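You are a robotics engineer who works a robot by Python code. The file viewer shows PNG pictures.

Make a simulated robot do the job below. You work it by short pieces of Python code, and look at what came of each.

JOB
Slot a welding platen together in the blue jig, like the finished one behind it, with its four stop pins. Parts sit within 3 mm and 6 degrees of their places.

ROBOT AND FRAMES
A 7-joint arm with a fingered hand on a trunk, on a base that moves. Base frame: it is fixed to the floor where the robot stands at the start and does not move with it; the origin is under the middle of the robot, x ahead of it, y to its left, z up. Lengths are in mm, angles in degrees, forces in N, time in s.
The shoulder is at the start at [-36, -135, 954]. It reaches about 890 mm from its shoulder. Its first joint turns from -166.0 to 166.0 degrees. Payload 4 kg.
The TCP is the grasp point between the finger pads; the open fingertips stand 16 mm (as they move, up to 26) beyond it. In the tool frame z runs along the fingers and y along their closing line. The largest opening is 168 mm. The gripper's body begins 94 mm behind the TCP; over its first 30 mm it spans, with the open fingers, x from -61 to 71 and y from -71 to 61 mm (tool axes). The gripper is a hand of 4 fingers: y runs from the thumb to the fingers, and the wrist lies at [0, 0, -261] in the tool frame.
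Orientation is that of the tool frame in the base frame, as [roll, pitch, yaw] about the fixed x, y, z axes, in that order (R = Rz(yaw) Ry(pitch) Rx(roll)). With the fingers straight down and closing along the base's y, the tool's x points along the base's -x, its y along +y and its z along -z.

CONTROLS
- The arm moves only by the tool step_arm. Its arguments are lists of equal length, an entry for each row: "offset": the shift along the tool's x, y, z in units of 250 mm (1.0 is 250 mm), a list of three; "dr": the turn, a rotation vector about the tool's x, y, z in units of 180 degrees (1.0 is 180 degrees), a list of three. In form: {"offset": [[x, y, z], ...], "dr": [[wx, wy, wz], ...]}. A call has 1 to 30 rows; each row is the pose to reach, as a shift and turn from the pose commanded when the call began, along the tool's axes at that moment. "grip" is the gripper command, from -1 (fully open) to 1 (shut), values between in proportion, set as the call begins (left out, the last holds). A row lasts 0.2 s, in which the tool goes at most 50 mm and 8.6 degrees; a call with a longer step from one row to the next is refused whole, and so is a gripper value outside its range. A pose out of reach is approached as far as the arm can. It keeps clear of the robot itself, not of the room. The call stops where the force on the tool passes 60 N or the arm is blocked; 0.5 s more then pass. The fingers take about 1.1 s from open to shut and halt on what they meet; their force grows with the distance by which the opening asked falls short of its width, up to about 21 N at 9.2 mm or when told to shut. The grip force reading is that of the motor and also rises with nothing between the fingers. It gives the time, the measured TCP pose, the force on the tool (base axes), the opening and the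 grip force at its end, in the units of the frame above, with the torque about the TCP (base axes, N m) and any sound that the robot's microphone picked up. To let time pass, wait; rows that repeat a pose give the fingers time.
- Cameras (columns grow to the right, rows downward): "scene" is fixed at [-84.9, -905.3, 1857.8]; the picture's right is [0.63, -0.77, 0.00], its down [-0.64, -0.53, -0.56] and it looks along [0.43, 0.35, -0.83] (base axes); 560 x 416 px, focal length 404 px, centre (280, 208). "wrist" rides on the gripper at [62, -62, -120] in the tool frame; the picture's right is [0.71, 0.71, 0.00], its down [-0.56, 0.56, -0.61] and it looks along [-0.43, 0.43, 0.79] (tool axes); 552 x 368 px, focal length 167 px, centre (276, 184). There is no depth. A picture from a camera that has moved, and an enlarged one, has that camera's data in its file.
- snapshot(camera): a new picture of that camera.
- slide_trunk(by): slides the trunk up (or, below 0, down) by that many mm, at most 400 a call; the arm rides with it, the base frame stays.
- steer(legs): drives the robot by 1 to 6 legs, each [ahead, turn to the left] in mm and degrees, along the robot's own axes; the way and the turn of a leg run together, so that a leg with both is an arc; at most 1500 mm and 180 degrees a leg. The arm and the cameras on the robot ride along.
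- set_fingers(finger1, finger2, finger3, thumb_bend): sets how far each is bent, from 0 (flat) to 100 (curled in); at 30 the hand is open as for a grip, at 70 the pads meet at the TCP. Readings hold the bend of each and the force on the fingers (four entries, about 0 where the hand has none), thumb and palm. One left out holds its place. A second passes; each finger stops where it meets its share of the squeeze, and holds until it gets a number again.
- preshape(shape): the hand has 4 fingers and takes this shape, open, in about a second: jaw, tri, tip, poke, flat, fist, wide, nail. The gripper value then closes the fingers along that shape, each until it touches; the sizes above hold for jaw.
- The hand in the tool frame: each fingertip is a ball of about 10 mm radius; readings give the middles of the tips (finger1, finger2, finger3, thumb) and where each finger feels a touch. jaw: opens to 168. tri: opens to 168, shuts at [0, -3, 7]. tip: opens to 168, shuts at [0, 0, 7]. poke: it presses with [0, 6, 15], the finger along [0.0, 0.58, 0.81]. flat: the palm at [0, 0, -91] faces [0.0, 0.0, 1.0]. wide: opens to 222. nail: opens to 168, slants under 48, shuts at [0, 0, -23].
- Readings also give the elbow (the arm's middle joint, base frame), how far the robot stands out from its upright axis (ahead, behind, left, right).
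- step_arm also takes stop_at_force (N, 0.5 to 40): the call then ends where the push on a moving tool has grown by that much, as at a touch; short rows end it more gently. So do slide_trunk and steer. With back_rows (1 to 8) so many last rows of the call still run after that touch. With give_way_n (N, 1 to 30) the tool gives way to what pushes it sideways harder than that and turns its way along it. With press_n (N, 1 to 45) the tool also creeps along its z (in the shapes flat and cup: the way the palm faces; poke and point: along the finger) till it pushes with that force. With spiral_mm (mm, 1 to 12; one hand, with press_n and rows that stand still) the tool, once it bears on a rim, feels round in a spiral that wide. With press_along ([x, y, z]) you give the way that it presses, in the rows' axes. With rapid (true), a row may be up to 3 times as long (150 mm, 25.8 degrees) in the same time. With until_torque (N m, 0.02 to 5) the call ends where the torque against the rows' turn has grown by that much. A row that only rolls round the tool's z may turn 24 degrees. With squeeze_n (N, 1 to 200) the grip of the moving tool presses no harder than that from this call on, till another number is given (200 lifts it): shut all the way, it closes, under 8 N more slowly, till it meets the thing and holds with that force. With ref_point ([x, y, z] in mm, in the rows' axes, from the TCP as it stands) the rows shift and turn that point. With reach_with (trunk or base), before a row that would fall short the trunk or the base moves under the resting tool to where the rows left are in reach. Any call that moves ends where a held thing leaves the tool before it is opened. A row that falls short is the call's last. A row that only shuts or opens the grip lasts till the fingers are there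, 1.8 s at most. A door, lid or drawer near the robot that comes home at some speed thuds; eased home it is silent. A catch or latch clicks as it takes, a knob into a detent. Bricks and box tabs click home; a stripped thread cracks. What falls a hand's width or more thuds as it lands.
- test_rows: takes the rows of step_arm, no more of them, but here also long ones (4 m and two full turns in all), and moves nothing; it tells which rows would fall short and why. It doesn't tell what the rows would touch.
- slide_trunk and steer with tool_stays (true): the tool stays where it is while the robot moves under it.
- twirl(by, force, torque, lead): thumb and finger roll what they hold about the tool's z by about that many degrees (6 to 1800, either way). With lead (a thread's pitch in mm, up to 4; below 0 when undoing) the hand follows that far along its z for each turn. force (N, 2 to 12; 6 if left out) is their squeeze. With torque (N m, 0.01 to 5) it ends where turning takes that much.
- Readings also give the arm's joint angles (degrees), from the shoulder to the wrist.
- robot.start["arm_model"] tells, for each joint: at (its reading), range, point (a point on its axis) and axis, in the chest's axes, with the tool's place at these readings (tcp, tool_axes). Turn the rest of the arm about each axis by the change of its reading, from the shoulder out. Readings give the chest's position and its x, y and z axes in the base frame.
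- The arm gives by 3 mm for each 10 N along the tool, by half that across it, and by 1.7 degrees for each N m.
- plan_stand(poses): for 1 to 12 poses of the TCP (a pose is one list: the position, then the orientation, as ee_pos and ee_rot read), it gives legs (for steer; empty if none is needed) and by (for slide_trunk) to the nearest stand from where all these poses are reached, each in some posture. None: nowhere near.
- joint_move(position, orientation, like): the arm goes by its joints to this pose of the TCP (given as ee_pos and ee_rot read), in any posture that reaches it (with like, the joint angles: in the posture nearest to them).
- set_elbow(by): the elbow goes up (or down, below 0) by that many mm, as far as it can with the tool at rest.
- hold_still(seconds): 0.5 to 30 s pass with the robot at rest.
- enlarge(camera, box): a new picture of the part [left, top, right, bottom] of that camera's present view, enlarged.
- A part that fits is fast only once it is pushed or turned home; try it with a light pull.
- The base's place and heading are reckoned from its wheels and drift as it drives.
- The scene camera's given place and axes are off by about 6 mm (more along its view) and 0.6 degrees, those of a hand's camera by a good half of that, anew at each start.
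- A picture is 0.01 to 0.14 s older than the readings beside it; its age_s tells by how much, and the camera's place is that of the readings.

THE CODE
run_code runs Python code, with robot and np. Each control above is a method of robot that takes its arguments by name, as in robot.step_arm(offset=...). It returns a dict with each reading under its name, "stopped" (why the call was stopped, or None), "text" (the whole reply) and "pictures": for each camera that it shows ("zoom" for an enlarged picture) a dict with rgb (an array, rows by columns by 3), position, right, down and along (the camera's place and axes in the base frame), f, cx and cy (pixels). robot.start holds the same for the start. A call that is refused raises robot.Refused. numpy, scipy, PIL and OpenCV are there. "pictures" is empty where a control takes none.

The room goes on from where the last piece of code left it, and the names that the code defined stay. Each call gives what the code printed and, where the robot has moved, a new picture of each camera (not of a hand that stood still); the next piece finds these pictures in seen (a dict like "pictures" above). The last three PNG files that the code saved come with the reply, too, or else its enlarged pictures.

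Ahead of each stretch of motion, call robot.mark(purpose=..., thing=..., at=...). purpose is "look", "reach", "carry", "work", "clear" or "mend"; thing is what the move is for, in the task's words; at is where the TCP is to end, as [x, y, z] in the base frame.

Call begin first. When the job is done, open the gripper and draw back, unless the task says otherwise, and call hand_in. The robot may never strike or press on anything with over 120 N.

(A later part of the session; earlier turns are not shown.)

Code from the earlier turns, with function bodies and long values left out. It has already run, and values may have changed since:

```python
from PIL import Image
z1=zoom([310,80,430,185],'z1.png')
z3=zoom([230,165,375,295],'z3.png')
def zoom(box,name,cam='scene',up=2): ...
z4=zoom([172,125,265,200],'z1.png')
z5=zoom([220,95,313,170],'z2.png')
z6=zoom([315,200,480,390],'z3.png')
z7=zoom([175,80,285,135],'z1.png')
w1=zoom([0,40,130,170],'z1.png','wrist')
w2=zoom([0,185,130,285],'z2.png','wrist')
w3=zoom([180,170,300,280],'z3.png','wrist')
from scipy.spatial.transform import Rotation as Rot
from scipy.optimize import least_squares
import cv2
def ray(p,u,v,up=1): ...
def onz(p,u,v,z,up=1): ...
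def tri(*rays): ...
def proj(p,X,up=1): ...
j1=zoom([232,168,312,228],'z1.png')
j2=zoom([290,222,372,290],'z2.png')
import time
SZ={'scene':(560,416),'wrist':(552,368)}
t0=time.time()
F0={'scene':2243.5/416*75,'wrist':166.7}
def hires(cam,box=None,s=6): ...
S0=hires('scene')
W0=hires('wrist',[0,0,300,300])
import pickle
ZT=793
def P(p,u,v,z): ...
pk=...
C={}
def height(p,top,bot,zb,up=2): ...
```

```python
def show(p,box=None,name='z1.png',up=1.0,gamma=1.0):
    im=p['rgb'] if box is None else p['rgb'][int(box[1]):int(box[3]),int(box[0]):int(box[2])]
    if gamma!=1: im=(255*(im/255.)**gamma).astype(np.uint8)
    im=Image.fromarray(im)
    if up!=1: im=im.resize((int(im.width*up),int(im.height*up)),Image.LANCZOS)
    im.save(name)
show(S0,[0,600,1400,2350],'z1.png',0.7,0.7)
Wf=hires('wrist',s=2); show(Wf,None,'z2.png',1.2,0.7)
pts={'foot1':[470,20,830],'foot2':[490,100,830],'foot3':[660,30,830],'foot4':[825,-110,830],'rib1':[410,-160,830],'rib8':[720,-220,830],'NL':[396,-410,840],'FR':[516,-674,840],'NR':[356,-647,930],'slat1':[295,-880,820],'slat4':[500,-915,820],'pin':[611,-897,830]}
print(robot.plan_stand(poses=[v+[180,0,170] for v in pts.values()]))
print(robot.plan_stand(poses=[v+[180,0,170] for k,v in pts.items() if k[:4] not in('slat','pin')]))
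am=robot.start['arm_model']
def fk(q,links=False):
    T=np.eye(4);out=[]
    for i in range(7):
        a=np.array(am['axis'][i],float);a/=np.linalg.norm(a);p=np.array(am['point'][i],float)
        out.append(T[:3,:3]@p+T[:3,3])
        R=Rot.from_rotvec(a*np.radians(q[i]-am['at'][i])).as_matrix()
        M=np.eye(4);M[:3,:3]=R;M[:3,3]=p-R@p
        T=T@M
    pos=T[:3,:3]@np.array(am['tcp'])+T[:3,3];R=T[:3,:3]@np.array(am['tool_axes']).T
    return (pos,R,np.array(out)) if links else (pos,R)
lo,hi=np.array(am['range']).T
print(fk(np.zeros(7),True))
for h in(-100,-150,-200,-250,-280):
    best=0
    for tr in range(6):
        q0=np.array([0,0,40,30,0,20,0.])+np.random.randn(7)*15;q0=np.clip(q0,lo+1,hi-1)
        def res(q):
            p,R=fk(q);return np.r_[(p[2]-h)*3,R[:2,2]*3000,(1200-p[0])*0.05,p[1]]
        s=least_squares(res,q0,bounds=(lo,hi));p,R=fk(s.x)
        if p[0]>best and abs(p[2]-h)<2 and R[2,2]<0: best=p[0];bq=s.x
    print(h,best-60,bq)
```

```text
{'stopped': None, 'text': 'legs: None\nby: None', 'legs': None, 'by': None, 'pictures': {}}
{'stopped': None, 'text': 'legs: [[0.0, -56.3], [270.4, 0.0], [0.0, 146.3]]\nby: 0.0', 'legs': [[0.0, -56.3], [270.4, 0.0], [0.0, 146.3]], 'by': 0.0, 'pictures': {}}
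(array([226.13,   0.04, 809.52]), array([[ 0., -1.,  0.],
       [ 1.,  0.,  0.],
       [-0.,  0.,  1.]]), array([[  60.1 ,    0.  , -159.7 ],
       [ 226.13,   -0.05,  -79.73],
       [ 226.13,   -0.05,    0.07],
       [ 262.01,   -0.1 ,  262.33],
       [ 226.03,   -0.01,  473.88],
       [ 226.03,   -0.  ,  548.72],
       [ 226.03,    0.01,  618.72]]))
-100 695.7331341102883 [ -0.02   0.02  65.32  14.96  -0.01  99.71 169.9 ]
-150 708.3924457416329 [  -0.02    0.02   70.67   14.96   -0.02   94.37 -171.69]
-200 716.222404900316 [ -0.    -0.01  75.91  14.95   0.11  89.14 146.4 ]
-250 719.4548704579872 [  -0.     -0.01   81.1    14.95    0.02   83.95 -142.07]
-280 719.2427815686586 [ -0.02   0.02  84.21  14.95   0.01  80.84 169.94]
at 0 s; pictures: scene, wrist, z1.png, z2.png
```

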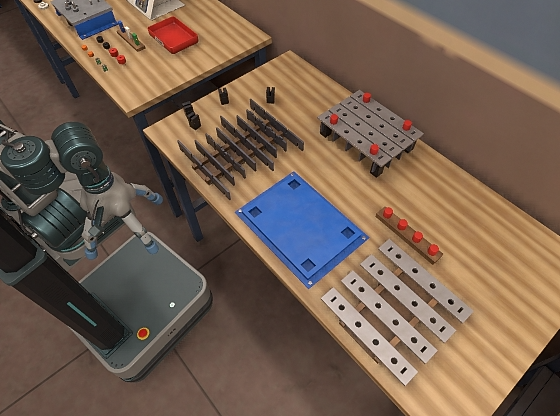

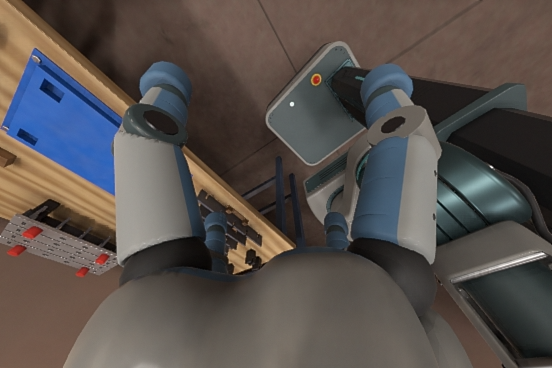

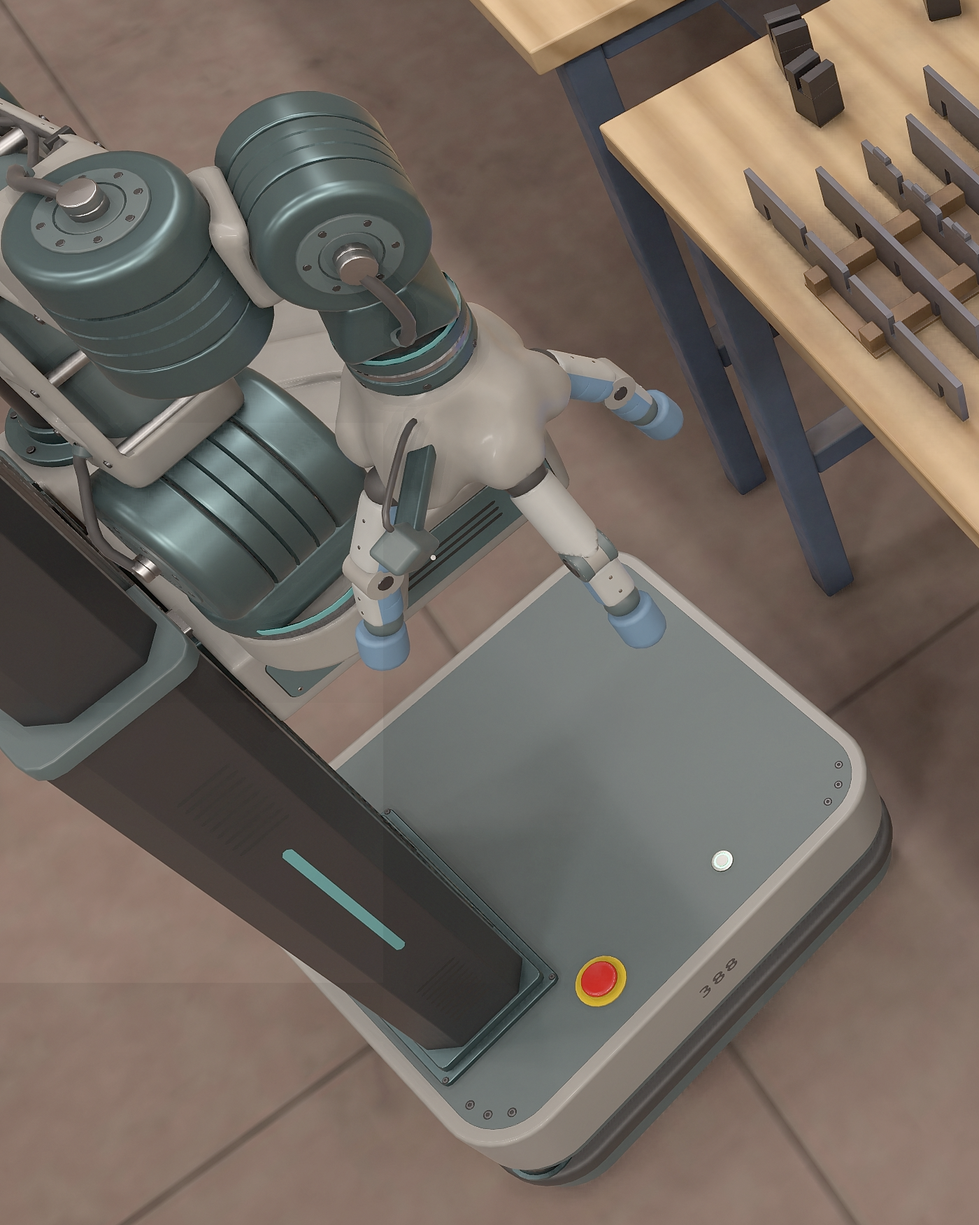

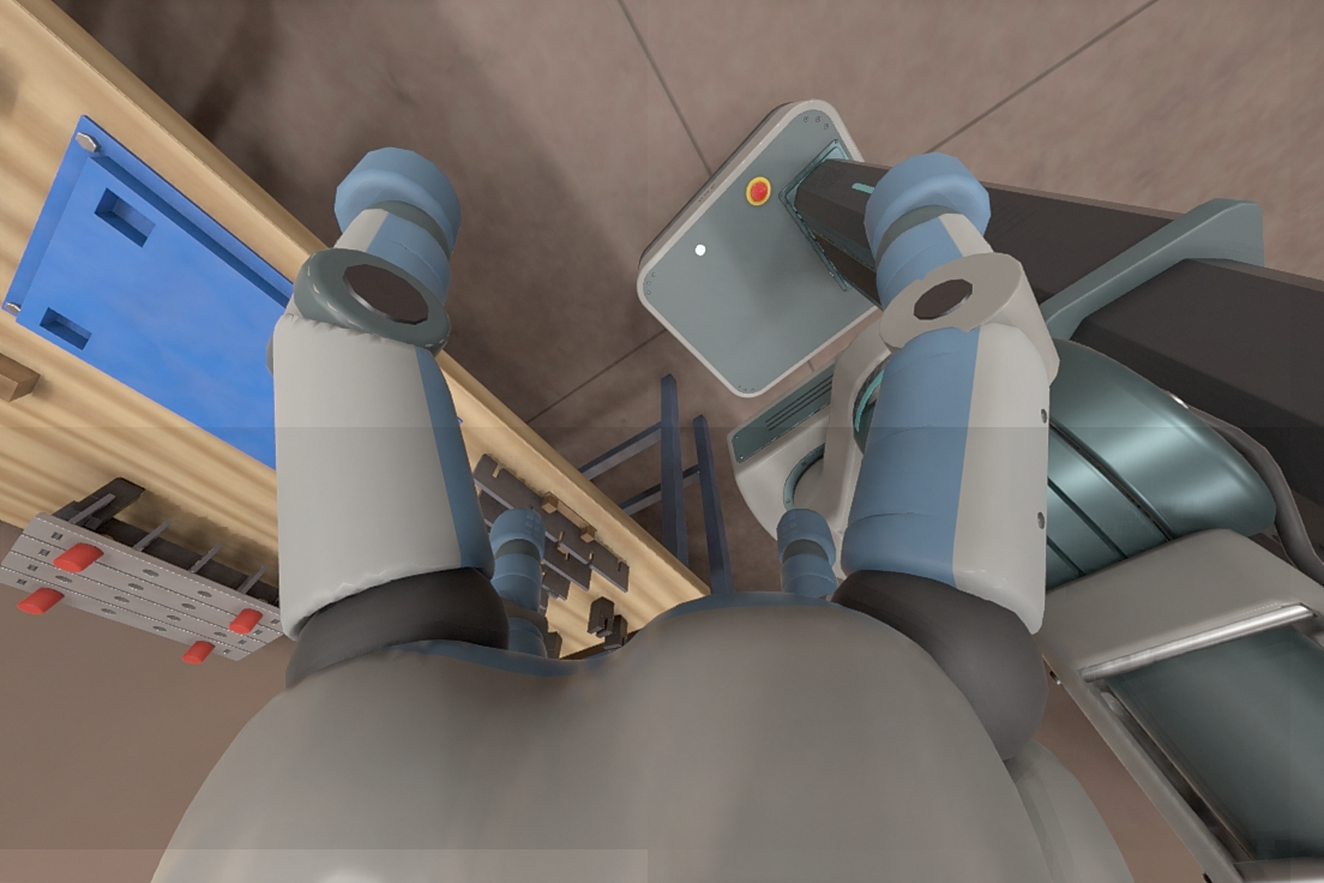

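```python
lib=r'''
import numpy as np, cv2
from PIL import Image
from scipy.spatial.transform import Rotation as Rot
from scipy.optimize import least_squares
from scipy.ndimage import map_coordinates
def TF(p=(0,0,0),rpy=(0,0,0)):
    T=np.eye(4);T[:3,:3]=Rot.from_euler('xyz',rpy,degrees=True).as_matrix();T[:3,3]=p;return T
def DT(v):
    T=np.eye(4);T[:3,:3]=Rot.from_rotvec(np.radians(v[3:6])).as_matrix();T[:3,3]=v[:3];return T
def app(T,X): return np.asarray(X,float)@T[:3,:3].T+T[:3,3]
def inv(T): return np.linalg.inv(T)
def pr(T): return np.r_[T[:3,3],Rot.from_matrix(T[:3,:3]).as_euler('xyz',degrees=True)]
def camT(p):
    M=np.stack([p['right'],p['down'],p['along']],1);U,_,V=np.linalg.svd(M)
    T=np.eye(4);T[:3,:3]=U@V;T[:3,3]=p['position'];return T
def withT(p,T):
    q=dict(p);q.update(position=T[:3,3].copy(),right=T[:3,0].copy(),down=T[:3,1].copy(),along=T[:3,2].copy());return q
def projT(p,Tc,X):
    Y=(np.asarray(X,float)-Tc[:3,3])@Tc[:3,:3]
    return np.stack([Y[...,0]/Y[...,2]*p['f']+p['cx'],Y[...,1]/Y[...,2]*p['f']+p['cy']],-1)
AX={'z':np.eye(3),'y':np.array([[1,0,0],[0,0,1],[0,1,0.]])}
def rect(cx,cy,w,h): return np.array([[cx-w/2,cy-h/2],[cx+w/2,cy-h/2],[cx+w/2,cy+h/2],[cx-w/2,cy+h/2]],float)
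def circ(cx,cy,d,n=24): a=np.arange(n)*2*np.pi/n;return np.stack([cx+d/2*np.cos(a),cy+d/2*np.sin(a)],1)
class Prism:
    def __init__(s,polys,c0,c1,axis='z',ends=(1,1),sides=True):
        s.polys=[np.asarray(p,float) for p in polys];s.c0=c0;s.c1=c1;s.A=AX[axis];s.ends=ends;s.sides=sides;s.mask=None
    def edges(s):
        E=[]
        for p in s.polys:
            q=np.roll(p,-1,0);n=len(p)
            for c,on in zip((s.c0,s.c1),s.ends):
                if on: E.append(np.stack([np.c_[p,np.full(n,c)],np.c_[q,np.full(n,c)]],1))
            if s.sides and (n!=24): E.append(np.stack([np.c_[p,np.full(n,s.c0)],np.c_[p,np.full(n,s.c1)]],1))
        return np.concatenate(E)@s.A.T if E else np.zeros((0,2,3))
    def blocks(s,X,C):
        X=X@s.A;C=C@s.A
        if s.mask is None:
            s.lo=np.r_[s.polys[0].min(0),s.c0];s.hi=np.r_[s.polys[0].max(0),s.c1]
            s.k=5.0 if (s.hi-s.lo)[:2].max()<500 else 1.0
            m=np.zeros((int((s.hi[1]-s.lo[1])*s.k)+3,int((s.hi[0]-s.lo[0])*s.k)+3),np.uint8)
            for i,p in enumerate(s.polys): cv2.fillPoly(m,[np.round((p-s.lo[:2])*s.k+1).astype(np.int32)],1 if i==0 else 0)
            s.mask=cv2.erode(m,np.ones((3,3),np.uint8))
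        D=C-X;L=np.linalg.norm(D,axis=1,keepdims=True);D=D/L;D[np.abs(D)<1e-9]=1e-9
        a=(s.lo+0.15-X)/D;b=(s.hi-0.15-X)/D
        t0=np.maximum(np.minimum(a,b).max(1),0.5);t1=np.minimum(np.maximum(a,b).min(1),L[:,0])
        out=np.zeros(len(X),bool);i=np.where(t1>t0)[0]
        if len(i):
            t=t0[i,None]+(t1-t0)[i,None]*np.linspace(0,1,16)
            Q=X[i,None,:2]+D[i,None,:2]*t[...,None];Q=np.round((Q-s.lo[:2])*s.k+1).astype(int)
            out[i]=s.mask[np.clip(Q[...,1],0,s.mask.shape[0]-1),np.clip(Q[...,0],0,s.mask.shape[1]-1)].any(1)
        return out
def medges(m): return np.concatenate([p.edges() for p in m])
def capblock(X,C,caps):
    out=np.zeros(len(X),bool);D=X-C;L=np.linalg.norm(D,axis=1);D=D/L[:,None]
    for a,b,r0,r1 in caps:
        n=max(2,int(np.linalg.norm(b-a)/5))
        for f in np.linspace(0,1,n):
            c=a+(b-a)*f-C;r=r0+(r1-r0)*f;t=D@c
            out|=(t>0)&(t<L+r*0.3)&((c@c-t*t)<r*r)
    return out
def prep(p):
    if 'L' not in p:
        im=np.log(p['rgb'].astype(np.float32)+12)
        p['L']=cv2.GaussianBlur(im,(0,0),0.9)
    return p['L']
def samples(p,Tc,model,T,occ=(),caps=(),step=5,margin=1.0):
    E=medges(model);W=app(T,E);z=(W-Tc[:3,3])@Tc[:3,2]
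    U=projT(p,Tc,W);Lp=np.linalg.norm(U[:,1]-U[:,0],axis=1);L3=np.linalg.norm(E[:,1]-E[:,0],axis=1)
    ei=[];fr=[]
    for i in range(len(E)):
        if z[i].max()<20 or L3[i]<1.2: continue
        n=int(min(max(1,Lp[i]/step),L3[i]/0.8,150)) if z[i].min()>20 else 100
        n=max(n,1);m=min(0.3,margin/L3[i])
        ei+= [i]*n;fr+=list(m+(1-2*m)*(np.arange(n)+.5)/n)
    ei=np.array(ei,int);fr=np.array(fr)
    if not len(ei): return ei,fr
    X=W[ei,0]+(W[ei,1]-W[ei,0])*fr[:,None];u=projT(p,Tc,X);H,Wd=p['rgb'].shape[:2]
    ok=((X-Tc[:3,3])@Tc[:3,2]>20)&(u[:,0]>8)&(u[:,0]<Wd-8)&(u[:,1]>8)&(u[:,1]<H-8)
    ei,fr,X=ei[ok],fr[ok],X[ok];ok=np.ones(len(ei),bool)
    for m,To in [(model,T)]+list(occ):
        Ti=inv(To);Xl=app(Ti,X);Cl=app(Ti,Tc[:3,3])
        for q in m: ok&=~q.blocks(Xl,Cl)
    if len(caps) and len(X): ok&=~capblock(X,Tc[:3,3],caps)
    return ei[ok],fr[ok]
def sproj(p,Tc,E,T,ei,fr):
    X=app(T,E[ei,0]+(E[ei,1]-E[ei,0])*fr[:,None]);d=(E[ei,1]-E[ei,0])@T[:3,:3].T;d/=np.linalg.norm(d,axis=1,keepdims=True)
    u=projT(p,Tc,X);t=projT(p,Tc,X+d*0.1)-u;t/=np.linalg.norm(t,axis=1,keepdims=True)+1e-12
    return u,t,np.stack([-t[:,1],t[:,0]],1)
def gradprof(p,u,t,n,R):
    L=prep(p);s=np.arange(-R-1,R+1.01,0.5);acc=0
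    for k in(-2,-1,0,1,2):
        Q=(u[:,None]+n[:,None]*s[None,:,None]+t[:,None]*k-0.5).astype(np.float32)
        acc=acc+cv2.remap(L,Q[...,0],Q[...,1],cv2.INTER_LINEAR,borderMode=cv2.BORDER_REPLICATE)
    g=np.linalg.norm(acc[:,2:]-acc[:,:-2],axis=2)/5
    return s[1:-1],g
def findedge(p,u,t,n,R,thr=0.035):
    s,g=gradprof(p,u,t,n,R)
    pk=np.zeros_like(g);m=(g[:,1:-1]>=g[:,:-2])&(g[:,1:-1]>g[:,2:]);pk[:,1:-1]=g[:,1:-1]*m
    sc=np.sqrt(pk)*np.exp(-0.5*(s/(R*0.8))**2);j=np.clip(sc.argmax(1),1,len(s)-2);i=np.arange(len(u))
    a,b,c=g[i,j-1],g[i,j],g[i,j+1];off=s[j]+0.25*(a-c)/(a-2*b+c-1e-9)
    ok=pk[i,j]>thr
    return u+n*off[:,None],ok,np.clip(b/0.15,0.3,1)
def fit(build,x0,Rs=(8,5,3,2.5),prior=None,step=5,verbose=True,thr=0.035):
    """build(x)-> list of items (pic,Tcam,model,Tpart,occ,caps)"""
    x=np.array(x0,float)
    for R in Rs:
        A=[]
        for it in build(x):
            p,Tc,m,T,occ,caps=it
            ei,fr=samples(p,Tc,m,T,occ,caps,step)
            if len(ei)==0: A.append(None);continue
            u,t,n=sproj(p,Tc,medges(m),T,ei,fr);q,ok,w=findedge(p,u,t,n,R,thr)
            A.append((ei[ok],fr[ok],q[ok],n[ok],w[ok],len(ok)))
        def res(x,split=False):
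            r=[];cache={}
            for it,a in zip(build(x),A):
                if a is None: r.append(np.zeros(0));continue
                p,Tc,m,T=it[:4]
                if id(m) not in cache: cache[id(m)]=(m,medges(m))
                E=cache[id(m)][1];ei,fr,q,n,w,_=a
                u=projT(p,Tc,app(T,E[ei,0]+(E[ei,1]-E[ei,0])*fr[:,None]))
                r.append(((u-q)*n).sum(1)*(1 if split else w))
            if split: return r
            r=np.concatenate(r);c=max(0.7,R/4)
            r=np.sign(r)*c*np.sqrt(np.log1p((r/c)**2))
            return np.r_[r,prior(x)] if prior else r
        s=least_squares(lambda d:res(x+d),np.zeros(len(x)),diff_step=None,max_nfev=12,x_scale=1.0);x=x+s.x
    if verbose:
        print('  fit:',[(len(r),a[5],round(float(np.median(np.abs(r))),2)) for r,a in zip(res(x,True),A) if a is not None and len(r)][:24])
    try: fit.sd=np.sqrt(np.diag(np.linalg.pinv(s.jac.T@s.jac)))*2
    except Exception: fit.sd=None
    return x
def overlay(items,name,box=None,up=2,gamma=0.7,pad=25,maxw=1400):
    p=items[0][0];U=[]
    for it in items:
        p,Tc,m,T,occ,caps=it;ei,fr=samples(p,Tc,m,T,occ,caps,3,0.3)
        if len(ei): U.append(sproj(p,Tc,medges(m),T,ei,fr)[0])
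    U=np.concatenate(U);H,W=p['rgb'].shape[:2]
    if box is None: box=[max(0,U[:,0].min()-pad),max(0,U[:,1].min()-pad),min(W,U[:,0].max()+pad),min(H,U[:,1].max()+pad)]
    l,t,r,b=[int(v) for v in box];up=min(up,maxw/(r-l),1100/(b-t))
    im=(255*(p['rgb'][t:b,l:r]/255.)**gamma).astype(np.uint8);im=cv2.resize(im,None,fx=up,fy=up,interpolation=cv2.INTER_CUBIC if up>1 else cv2.INTER_AREA)
    for u in (U-[l,t])*up-0.5: cv2.circle(im,(int(u[0]*16),int(u[1]*16)),10,(0,255,0),-1,cv2.LINE_AA,4)
    if name: Image.fromarray(im).save(name)
    return im
def rectify(p,Tc,O,a,b,ra,rb,k=5,gamma=0.6,grid=10):
    A,B=np.meshgrid(np.arange(ra[0],ra[1],1/k)+.5/k,np.arange(rb[1],rb[0],-1/k)-.5/k)
    X=np.asarray(O,float)+A[...,None]*np.asarray(a,float)+B[...,None]*np.asarray(b,float)
    U=(projT(p,Tc,X)-0.5).astype(np.float32)
    im=cv2.remap(p['rgb'],U[...,0],U[...,1],cv2.INTER_CUBIC);im=(255*(im/255.)**gamma).astype(np.uint8)
    if grid:
        for g in np.arange(np.ceil(ra[0]/grid)*grid,ra[1],grid):
            c=int((g-ra[0])*k);im[:6,c]=(255,0,0);im[-6:,c]=(255,0,0)
            if g%(2*grid)==0: cv2.putText(im,'%d'%g,(c+2,16),0,0.38,(255,255,0),1,cv2.LINE_AA)
        for g in np.arange(np.ceil(rb[0]/grid)*grid,rb[1],grid):
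            c=min(im.shape[0]-1,int((rb[1]-g)*k));im[c,:6]=(255,0,0);im[c,-6:]=(255,0,0);cv2.putText(im,'%d'%g,(8,c+4),0,0.38,(255,255,0),1,cv2.LINE_AA)
    return im
def vstack(ims,name):
    w=max(i.shape[1] for i in ims);Image.fromarray(np.vstack([np.pad(i,((0,3),(0,w-i.shape[1]),(0,0))) for i in ims])).save(name)
def hstack(ims,name):
    h=max(i.shape[0] for i in ims);Image.fromarray(np.hstack([np.pad(i,((0,h-i.shape[0]),(0,3),(0,0))) for i in ims])).save(name)
'''
open('lib.py','w').write(lib);exec(lib)
def m_jig(a=162.6,b=240,s=31.1,A=218,B=294,dep=12,A2=250,B2=326):
    return [Prism([rect(0,0,A,B)]+[rect(i*a/2,j*b/2,s,s) for i in(-1,1) for j in(-1,1)],-dep,0),Prism([rect(0,0,A2,B2)],-dep-4,-dep,ends=(0,1),sides=False)]
TJ=TF([456.3,-542.35,811],[0,0,-9.6]);Tc0=camT(S0)
print(app(inv(TJ),[P(j1,145,595,811),P(j1,874,87,811),P(j2,938,146,811),P(j2,277,693,811),P(j1,42,611,799),P(j1,863,43,799),P(j2,1032,189,799),P(j2,288,820,799)]))
```

```text
[[-109.9   149.1     0.  ]
 [ 110.09  149.51    0.  ]
 [ 109.42 -150.41    0.  ]
 [-110.77 -149.54    0.  ]
 [-125.94  167.78  -12.  ]
 [ 123.87  168.16  -12.  ]
 [ 124.49 -170.42  -12.  ]
 [-125.99 -170.41  -12.  ]]
at 0 s; pictures: none, as the robot has not moved
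```

```python
def m_jig(a=162.6,b=240,s=31.1,A=220,B=300,dep=12,A2=250,B2=338):
    return [Prism([rect(0,0,A,B)]+[rect(i*a/2,j*b/2,s,s) for i in(-1,1) for j in(-1,1)],-dep,0),Prism([rect(0,0,A2,B2)],-dep-3,-dep,ends=(0,1),sides=False)]
def rotabout(T,c,rv):
    M=np.eye(4);M[:3,:3]=Rot.from_rotvec(np.radians(rv)).as_matrix();M[:3,3]=c-M[:3,:3]@c;return M@T
cJ=np.array([456.3,-542.35,811.])
def b1(x):
    Tc=rotabout(Tc0,cJ,[x[0],x[1],0])
    return [(S0,Tc,m_jig(*x[5:13]),TF([x[2],x[3],811],[0,0,x[4]]),[],[])]
x=fit(b1,[0,0,456.3,-542.35,-9.6,162.6,240,31.1,220,300,12,250,338])
print(x,fit.sd)
overlay(b1(x),'z1.png')
```

```text
fit: [(1272, 1275, 0.16)]
[   0.83    0.52  456.13 -542.34   -9.91  162.05  241.07   31.7   219.64  300.86   14.22  249.54  342.28] [0.16 0.14 0.08 0.1  0.06 0.3  0.37 0.16 0.3  0.39 0.18 0.32 0.4 ]
at 0 s; pictures: z1.png
```

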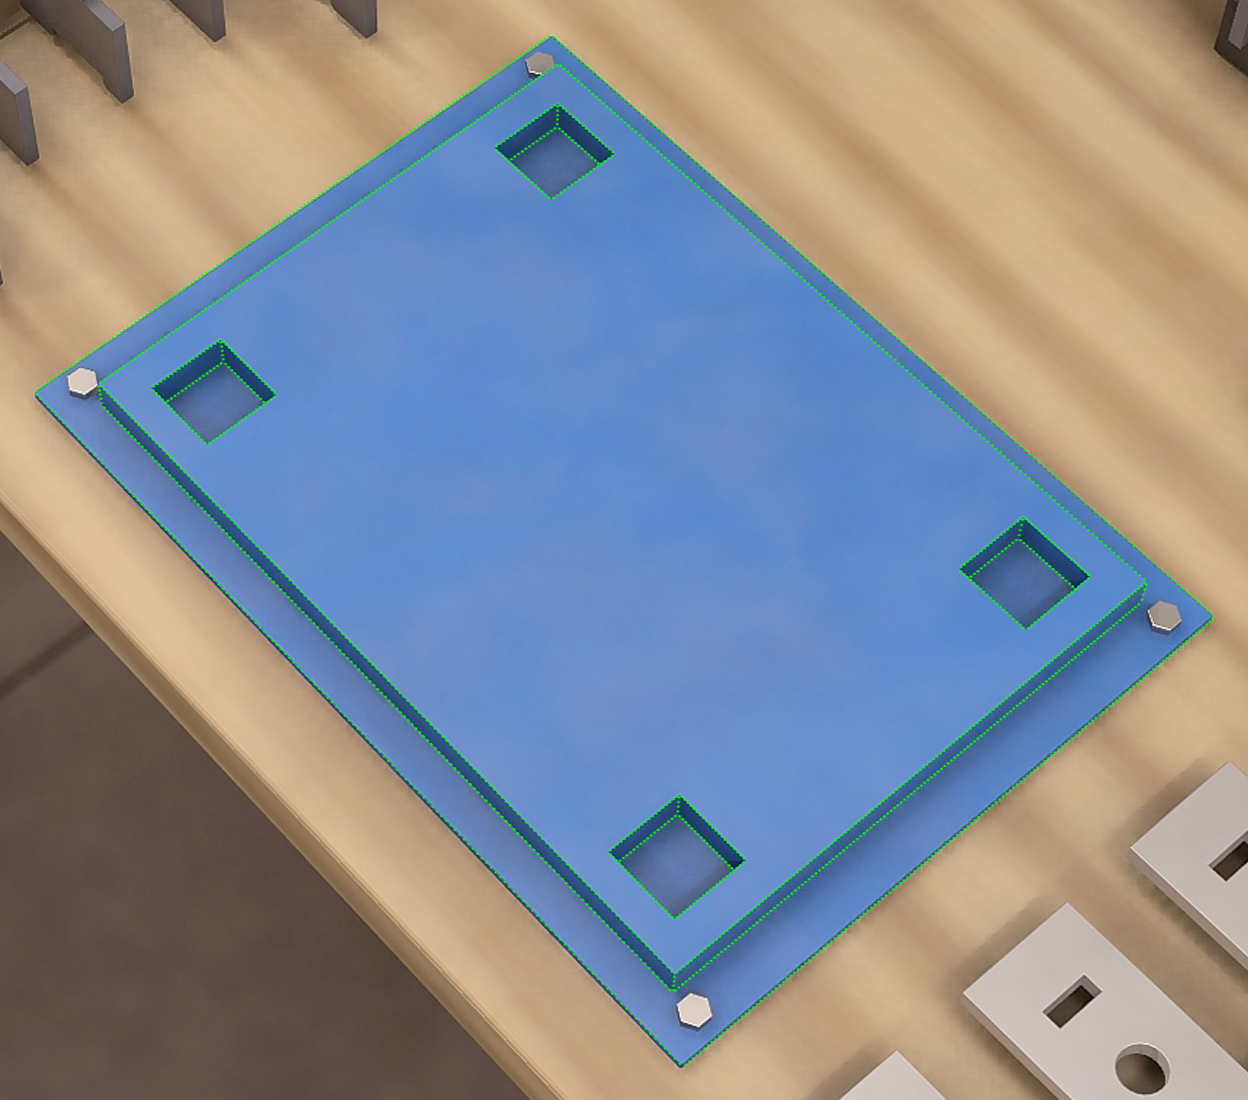

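```python
def m_slat(w=46,L=290,t=6,sb=240,sw=17.5,sl=7.5,hp=60,hd=16,ends=(1,1)):
    # origin: middle of the top face; long axis y
    return [Prism([rect(0,0,w,L)]+[rect(0,j*sb/2,sw,sl) for j in(-1,1)]+[circ(0,j*hp,hd) for j in(-1.5,-.5,.5,1.5)],-t,0,ends=ends)]
Tc1=rotabout(Tc0,cJ,[x[0],x[1],0]);S1=withT(S0,Tc1)
def PZ(p,u,v,z,Tc=None): return onz(withT(p,Tc1 if Tc is None else Tc),u,v,z,2)
sl=[((279,433),(586,746)),((367,357),(674,653)),((449,284),(757,565)),((528,214),(835,482))]
sx=[]
for a,b in sl:
    A,B=PZ(z6,*a,815),PZ(z6,*b,815);d=A-B;sx+=[*((A+B)/2)[:2],np.degrees(np.arctan2(d[1],d[0]))-90];print((A+B)/2,np.linalg.norm(d),sx[-1])
ml=[((111,148),(322,306)),((155,119),(366,273)),((198,91),(409,241)),((239,64),(451,210))]
mx=[]
for a,b in ml:
    A,B=PZ(z1,*[2*v for v in a],879),PZ(z1,*[2*v for v in b],879);d=A-B;mx.append([*((A+B)/2)[:2],np.degrees(np.arctan2(d[1],d[0]))-90]);print((A+B)/2,np.linalg.norm(d),mx[-1][-1])
tc=[onz(S1,u*2.4,v*2.4,ZT) for u,v in[(359,326),(724,126),(1020,1036),(1399,585)]];print(tc)
```

```text
[ 295.7  -879.97  815.  ] 241.10158609546755 -9.996095538357352
[ 371.6  -893.66  815.  ] 240.46930657938614 -10.000488265359564
[ 447.18 -906.71  815.  ] 240.79578433450214 -9.921011133798288
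[ 522.77 -919.77  815.  ] 240.85482838296548 -10.136539981203867
[ 791.32 -497.64  879.  ] 239.83637188487896 -9.868496552491251
[ 844.05 -506.78  879.  ] 240.07151012452556 -10.05245953568361
[ 896.75 -516.16  879.  ] 240.182776019514 -10.191821523662668
[ 949.05 -525.43  879.  ] 240.75693906311432 -10.123744002326362
[array([417.16, 155.41, 793.  ]), array([1120.84,   32.66,  793.  ]), array([  202.53, -1058.03,   793.  ]), array([  918.06, -1166.04,   793.  ])]
at 0 s; pictures: none, as the robot has not moved
```

```python
def m_top(w,L): return [Prism([rect(0,0,w,L)],-30,0,ends=(0,1),sides=False)]
def m_modeltop(px,w,L,sb,sw,sl,hp,hd):
    return [Prism([rect(i*px,0,w,L)]+[rect(i*px,j*sb/2,sw,sl) for j in(-1,1)]+[circ(i*px,j*hp,hd) for j in(-1.5,-.5,.5,1.5) if not(abs(i)>1 and abs(j)>1)],-6,0,ends=(0,1),sides=False) for i in(-1.5,-.5,.5,1.5)]
class PV:
    def __init__(s,**k):
        s.k=list(k);s.n=[np.size(v) for v in k.values()];s.x0=np.concatenate([np.ravel(v) for v in k.values()]).astype(float)
    def __call__(s,x):
        o={};i=0
        for k,n in zip(s.k,s.n): o[k]=x[i] if n==1 else x[i:i+n];i+=n
        return type('o',(),o)
    def show(s,x,sd=None):
        i=0
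        for k,n in zip(s.k,s.n): print(k,x[i:i+n],'' if sd is None else ('+-',sd[i:i+n].round(2).tolist()));i+=n
uT=np.array([np.cos(np.radians(-10)),np.sin(np.radians(-10)),0]);vT=np.array([-uT[1],uT[0],0])
print([(c@uT,c@vT) for c in tc])
pv=PV(tilt=x[:2],jig=x[2:5],jd=x[5:13],sl=sx,sz=815,sd=[46,290,6,17.5,7.5,16],mod=[870.3,-511.5,879,-10],tab=[383.5,1098,225.5,-10])
def b2(x):
    o=pv(x);Tc=rotabout(Tc0,cJ,[*o.tilt,0]);a,b=o.jd[:2];w,L,t,sw,sl_,hd=o.sd
    ms=m_slat(w,L,t,b,sw,sl_,b/4,hd,ends=(0,1))
    it=[(S0,Tc,m_jig(*o.jd),TF([*o.jig[:2],811],[0,0,o.jig[2]]),[],[])]
    for i in range(4): it.append((S0,Tc,ms,TF([*o.sl[3*i:3*i+2],o.sz],[0,0,o.sl[3*i+2]]),[],[]))
    it.append((S0,Tc,m_modeltop(a/3,w,L,b,sw,sl_,b/4,hd),TF(o.mod[:3],[0,0,o.mod[3]]),[],[]))
    u0,u1,v1,yw=o.tab
    it.append((S0,Tc,[Prism([rect((u0+u1)/2,v1-750,u1-u0,1500)],-30,0,ends=(0,1),sides=False)],TF([0,0,ZT],[0,0,yw]),[],[]))
    return it
x2=fit(b2,pv.x0,Rs=(6,4,3,2.5));pv.show(x2,fit.sd)
it=b2(x2);overlay(it[1:5],'z1.png');overlay(it[5:6],'z2.png');overlay(it[6:],'z3.png')
```

```text
[(np.float64(383.83217351931705), np.float64(225.49229297853998)), (np.float64(1098.142600915261), np.float64(226.79184849503127)), (np.float64(383.1797830465351), np.float64(-1006.7888006028779)), (np.float64(1106.59131338685), np.float64(-988.9050026755789))]
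  fit: [(1272, 1276, 0.17), (483, 643, 0.15), (475, 678, 0.06), (473, 713, 0.05), (469, 736, 0.09), (1235, 1270, 0.16), (370, 395, 0.13)]
tilt [0.57 0.31] ('+-', [0.04, 0.04])
jig [ 456.18 -542.46   -9.82] ('+-', [0.07, 0.07, 0.03])
jd [162.27 240.74  31.71 220.06 300.37  14.13 250.   341.82] ('+-', [0.18, 0.22, 0.16, 0.16, 0.2, 0.18, 0.16, 0.23])
sl [ 296.22 -880.87   -9.82  372.31 -894.03   -9.82  448.38 -907.2    -9.82  524.4  -920.34   -9.83] ('+-', [0.38, 0.08, 0.04, 0.45, 0.08, 0.04, 0.52, 0.08, 0.04, 0.59, 0.09, 0.05])
sz [814.03] ('+-', [1.12])
sd [  47.99  290.53 3931.08   19.12    7.55   16.73] ('+-', [0.07, 0.31, 93923.21, 0.25, 0.14, 0.09])
mod [ 874.56 -509.85  875.87   -9.85] ('+-', [0.93, 0.4, 1.03, 0.04])
tab [ 381.36 1101.32  224.25   -9.83] ('+-', [0.23, 0.39, 0.69, 0.02])
at 0 s; pictures: z1.png, z2.png, z3.png
```

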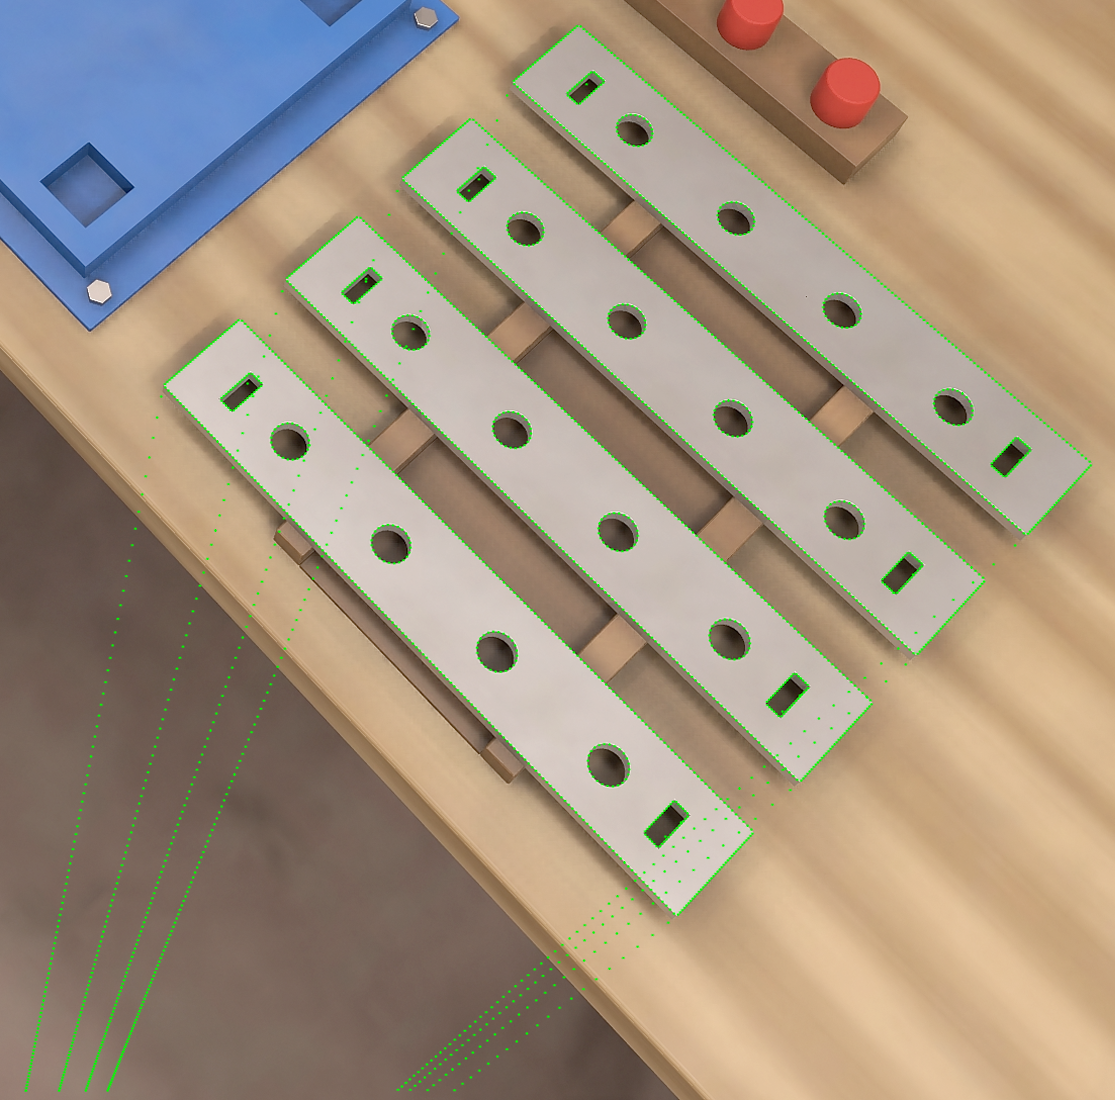

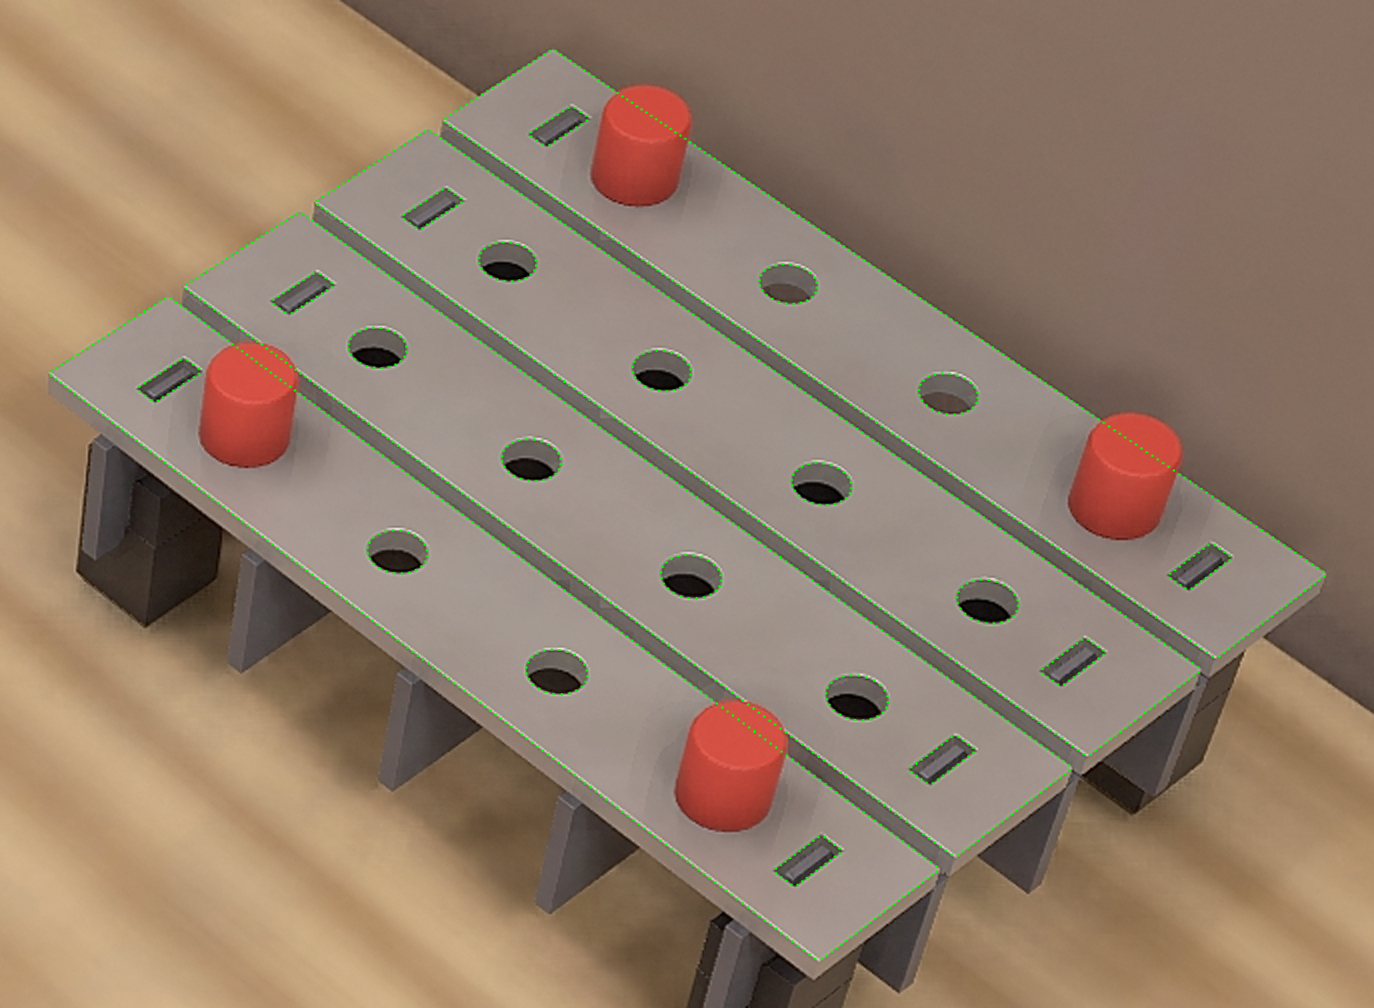

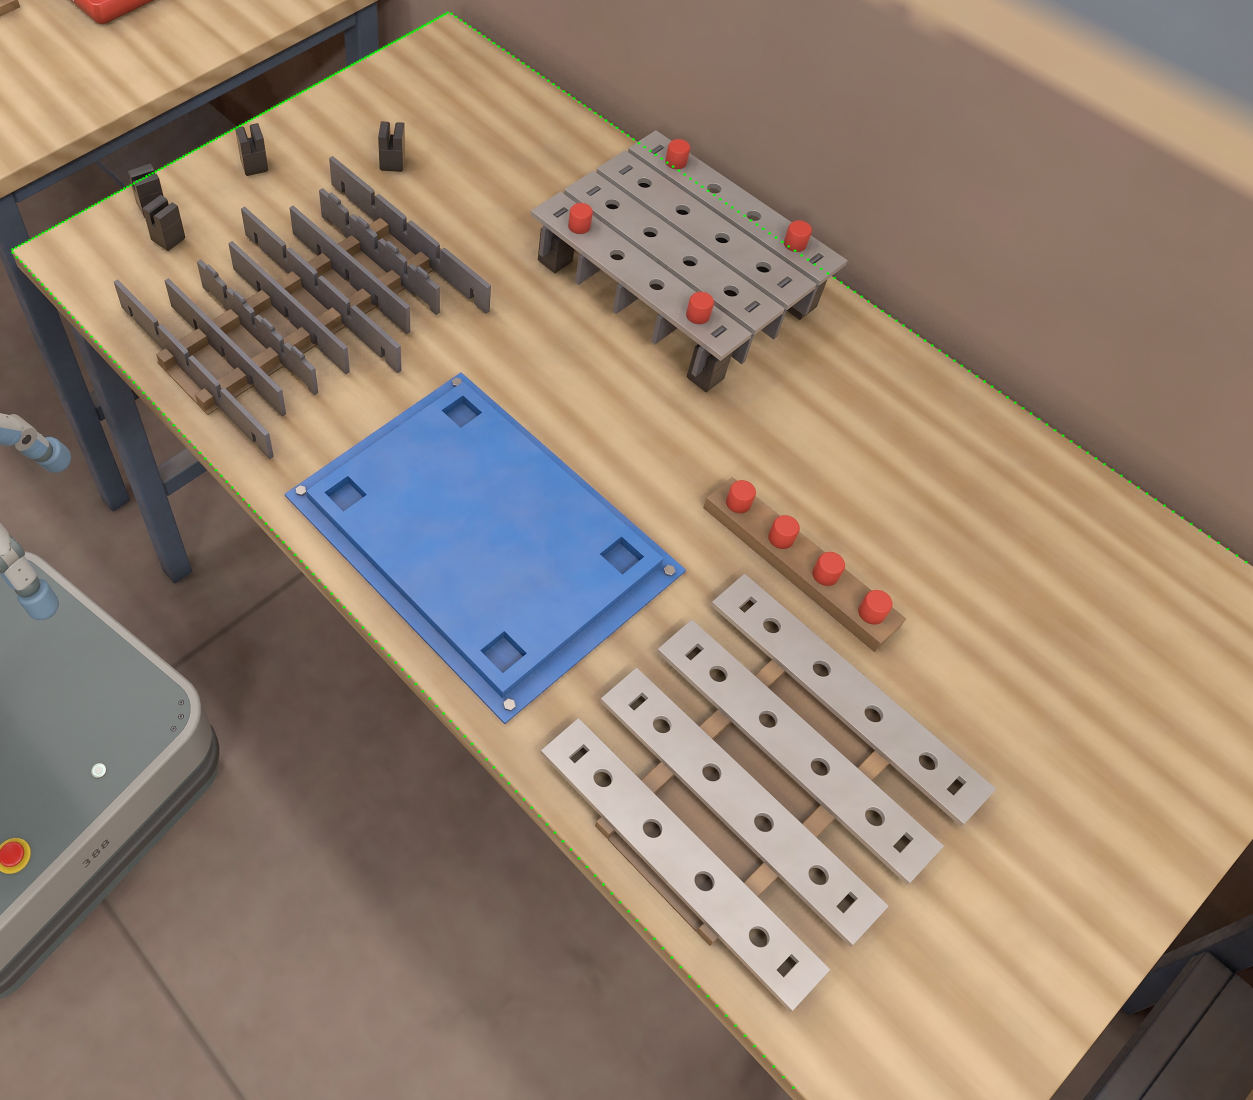

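```python
o=pv(x2);TJ=TF([*o.jig[:2],811],[0,0,o.jig[2]])
TcB0=inv(TJ)@rotabout(Tc0,cJ,[*o.tilt,0])
slB=[pr(inv(TJ)@TF([*o.sl[3*i:3*i+2],o.sz],[0,0,o.sl[3*i+2]])) for i in range(4)]
mB=pr(inv(TJ)@TF(o.mod[:3],[0,0,o.mod[3]]))
pv=PV(c=np.zeros(6),jd=[31.6,220,300,14,250,341],sl=np.ravel([s[:2] for s in slB]),sz=3,sd=[48,290,6,19,7.5,16.7],mod=mB[:3],tab=[o.tab[0]-cJ@[np.cos(np.radians(9.82)),-np.sin(np.radians(9.82)),0],720,o.tab[2]-cJ@[np.sin(np.radians(9.82)),np.cos(np.radians(9.82)),0]])
def b3(x):
    o=pv(x);Tc=DT(o.c)@TcB0;w,L,t,sw,sl_,hd=o.sd
    ms=m_slat(w,L,t,240,sw,sl_,60,hd)
    it=[(S0,Tc,m_jig(162,240,*o.jd),np.eye(4),[],[])]
    for i in range(4): it.append((S0,Tc,ms,TF([*o.sl[2*i:2*i+2],o.sz]),[],[]))
    it.append((S0,Tc,m_modeltop(54,w,L,240,sw,sl_,60,hd),TF(o.mod[:3]),[],[]))
    u0,du,v1=o.tab
    it.append((S0,Tc,[Prism([rect(u0+du/2,v1-750,du,1500)],-30,0,ends=(0,1),sides=False)],TF([0,0,-17]),[],[]))
    return it
x3=fit(b3,pv.x0,Rs=(4,3,2.5,2.5),prior=lambda x:(x-pv.x0)*0.02);pv.show(x3,fit.sd)
o3=pv(x3);TcS=DT(o3.c)@TcB0;print(pr(TcS),pr(inv(TJ)@Tc0))
def PB(p,u,v,z,up=2): return onz(withT(p,TcS),u,v,z,up)
# rib top end corners
ribpts=[(z4,(112,170),(675,741)),(z4,(301,166),(722,580)),(z4,(420,96),(845,500)),(z4,(540,27),(965,420)),(z5,(52,231),(631,747)),(z5,(233,227),(666,601)),(z5,(343,162),(777,528)),(z5,(381,42),(968,523))]
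for p,a,b in ribpts:
    A,B=PB(p,*a,28),PB(p,*b,28);print((A+B)/2,np.linalg.norm(A-B),A[0]-B[0])
```

```text
fit: [(1272, 1276, 0.16), (696, 699, 0.14), (679, 680, 0.07), (660, 661, 0.05), (643, 643, 0.08), (1235, 1270, 0.17), (370, 394, 0.08)]
c [ 1.15  1.16 -2.61 -0.03 -0.03 -0.01] ('+-', [0.36, 0.35, 0.82, 0.03, 0.03, 0.02])
jd [ 31.63 219.57 299.55  14.08 249.43 340.9 ] ('+-', [0.16, 0.22, 0.28, 0.18, 0.25, 0.34])
sl [ -99.95 -359.88  -22.96 -359.88   54.03 -359.88  130.97 -359.86] ('+-', [0.42, 0.36, 0.43, 0.36, 0.45, 0.36, 0.46, 0.37])
sz [3.85] ('+-', [0.97])
sd [ 47.86 289.63   7.38  19.05   7.5   16.67] ('+-', [0.06, 0.16, 0.12, 0.21, 0.12, 0.08])
mod [405.55 103.16  65.  ] ('+-', [0.64, 0.49, 1.04])
tab [-160.67  717.87  677.79] ('+-', [0.17, 0.66, 0.63])
[-463.51 -457.31 1043.39 -146.11    0.59  -40.77] [-471.27 -449.8  1046.8  -146.23    0.    -40.77]
[-106.13  361.66   28.  ] 289.6366369123539 -0.06272274524769728
[-61.42 361.65  28.  ] 215.27487979812352 0.1644278402686723
[-16.64 361.74  28.  ] 215.43180178712694 -0.0018421321526602696
[ 28.89 361.84  28.  ] 214.4419772308772 0.3975953287711036
[ 73.96 362.19  28.  ] 288.96588844755433 -0.3197937139016176
[119.   362.05  28.  ] 214.80852481832488 -0.4159383565195185
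[164.09 362.32  28.  ] 214.8133408573272 0.07731718077491223
[209.29 362.3   28.  ] 288.80358599095825 0.011851013008481459
at 0 s; pictures: none, as the robot has not moved
```

```python
ims=[rectify(S0,TcS,[u-3,362,28],[0,-1,0],[0,0,1],(-152,152),(-50,14),k=4.6) for u in(-106.1,209.3,119)]
vstack(ims,'z1.png')
ims=[rectify(S0,TcS,[u-3,362,28],[0,-1,0],[0,0,1],(-115,115),(-50,14),k=6) for u in(-16.6,164.1,-61.4)]
vstack(ims,'z2.png')
```

```text
at 0 s; pictures: z1.png, z2.png
```

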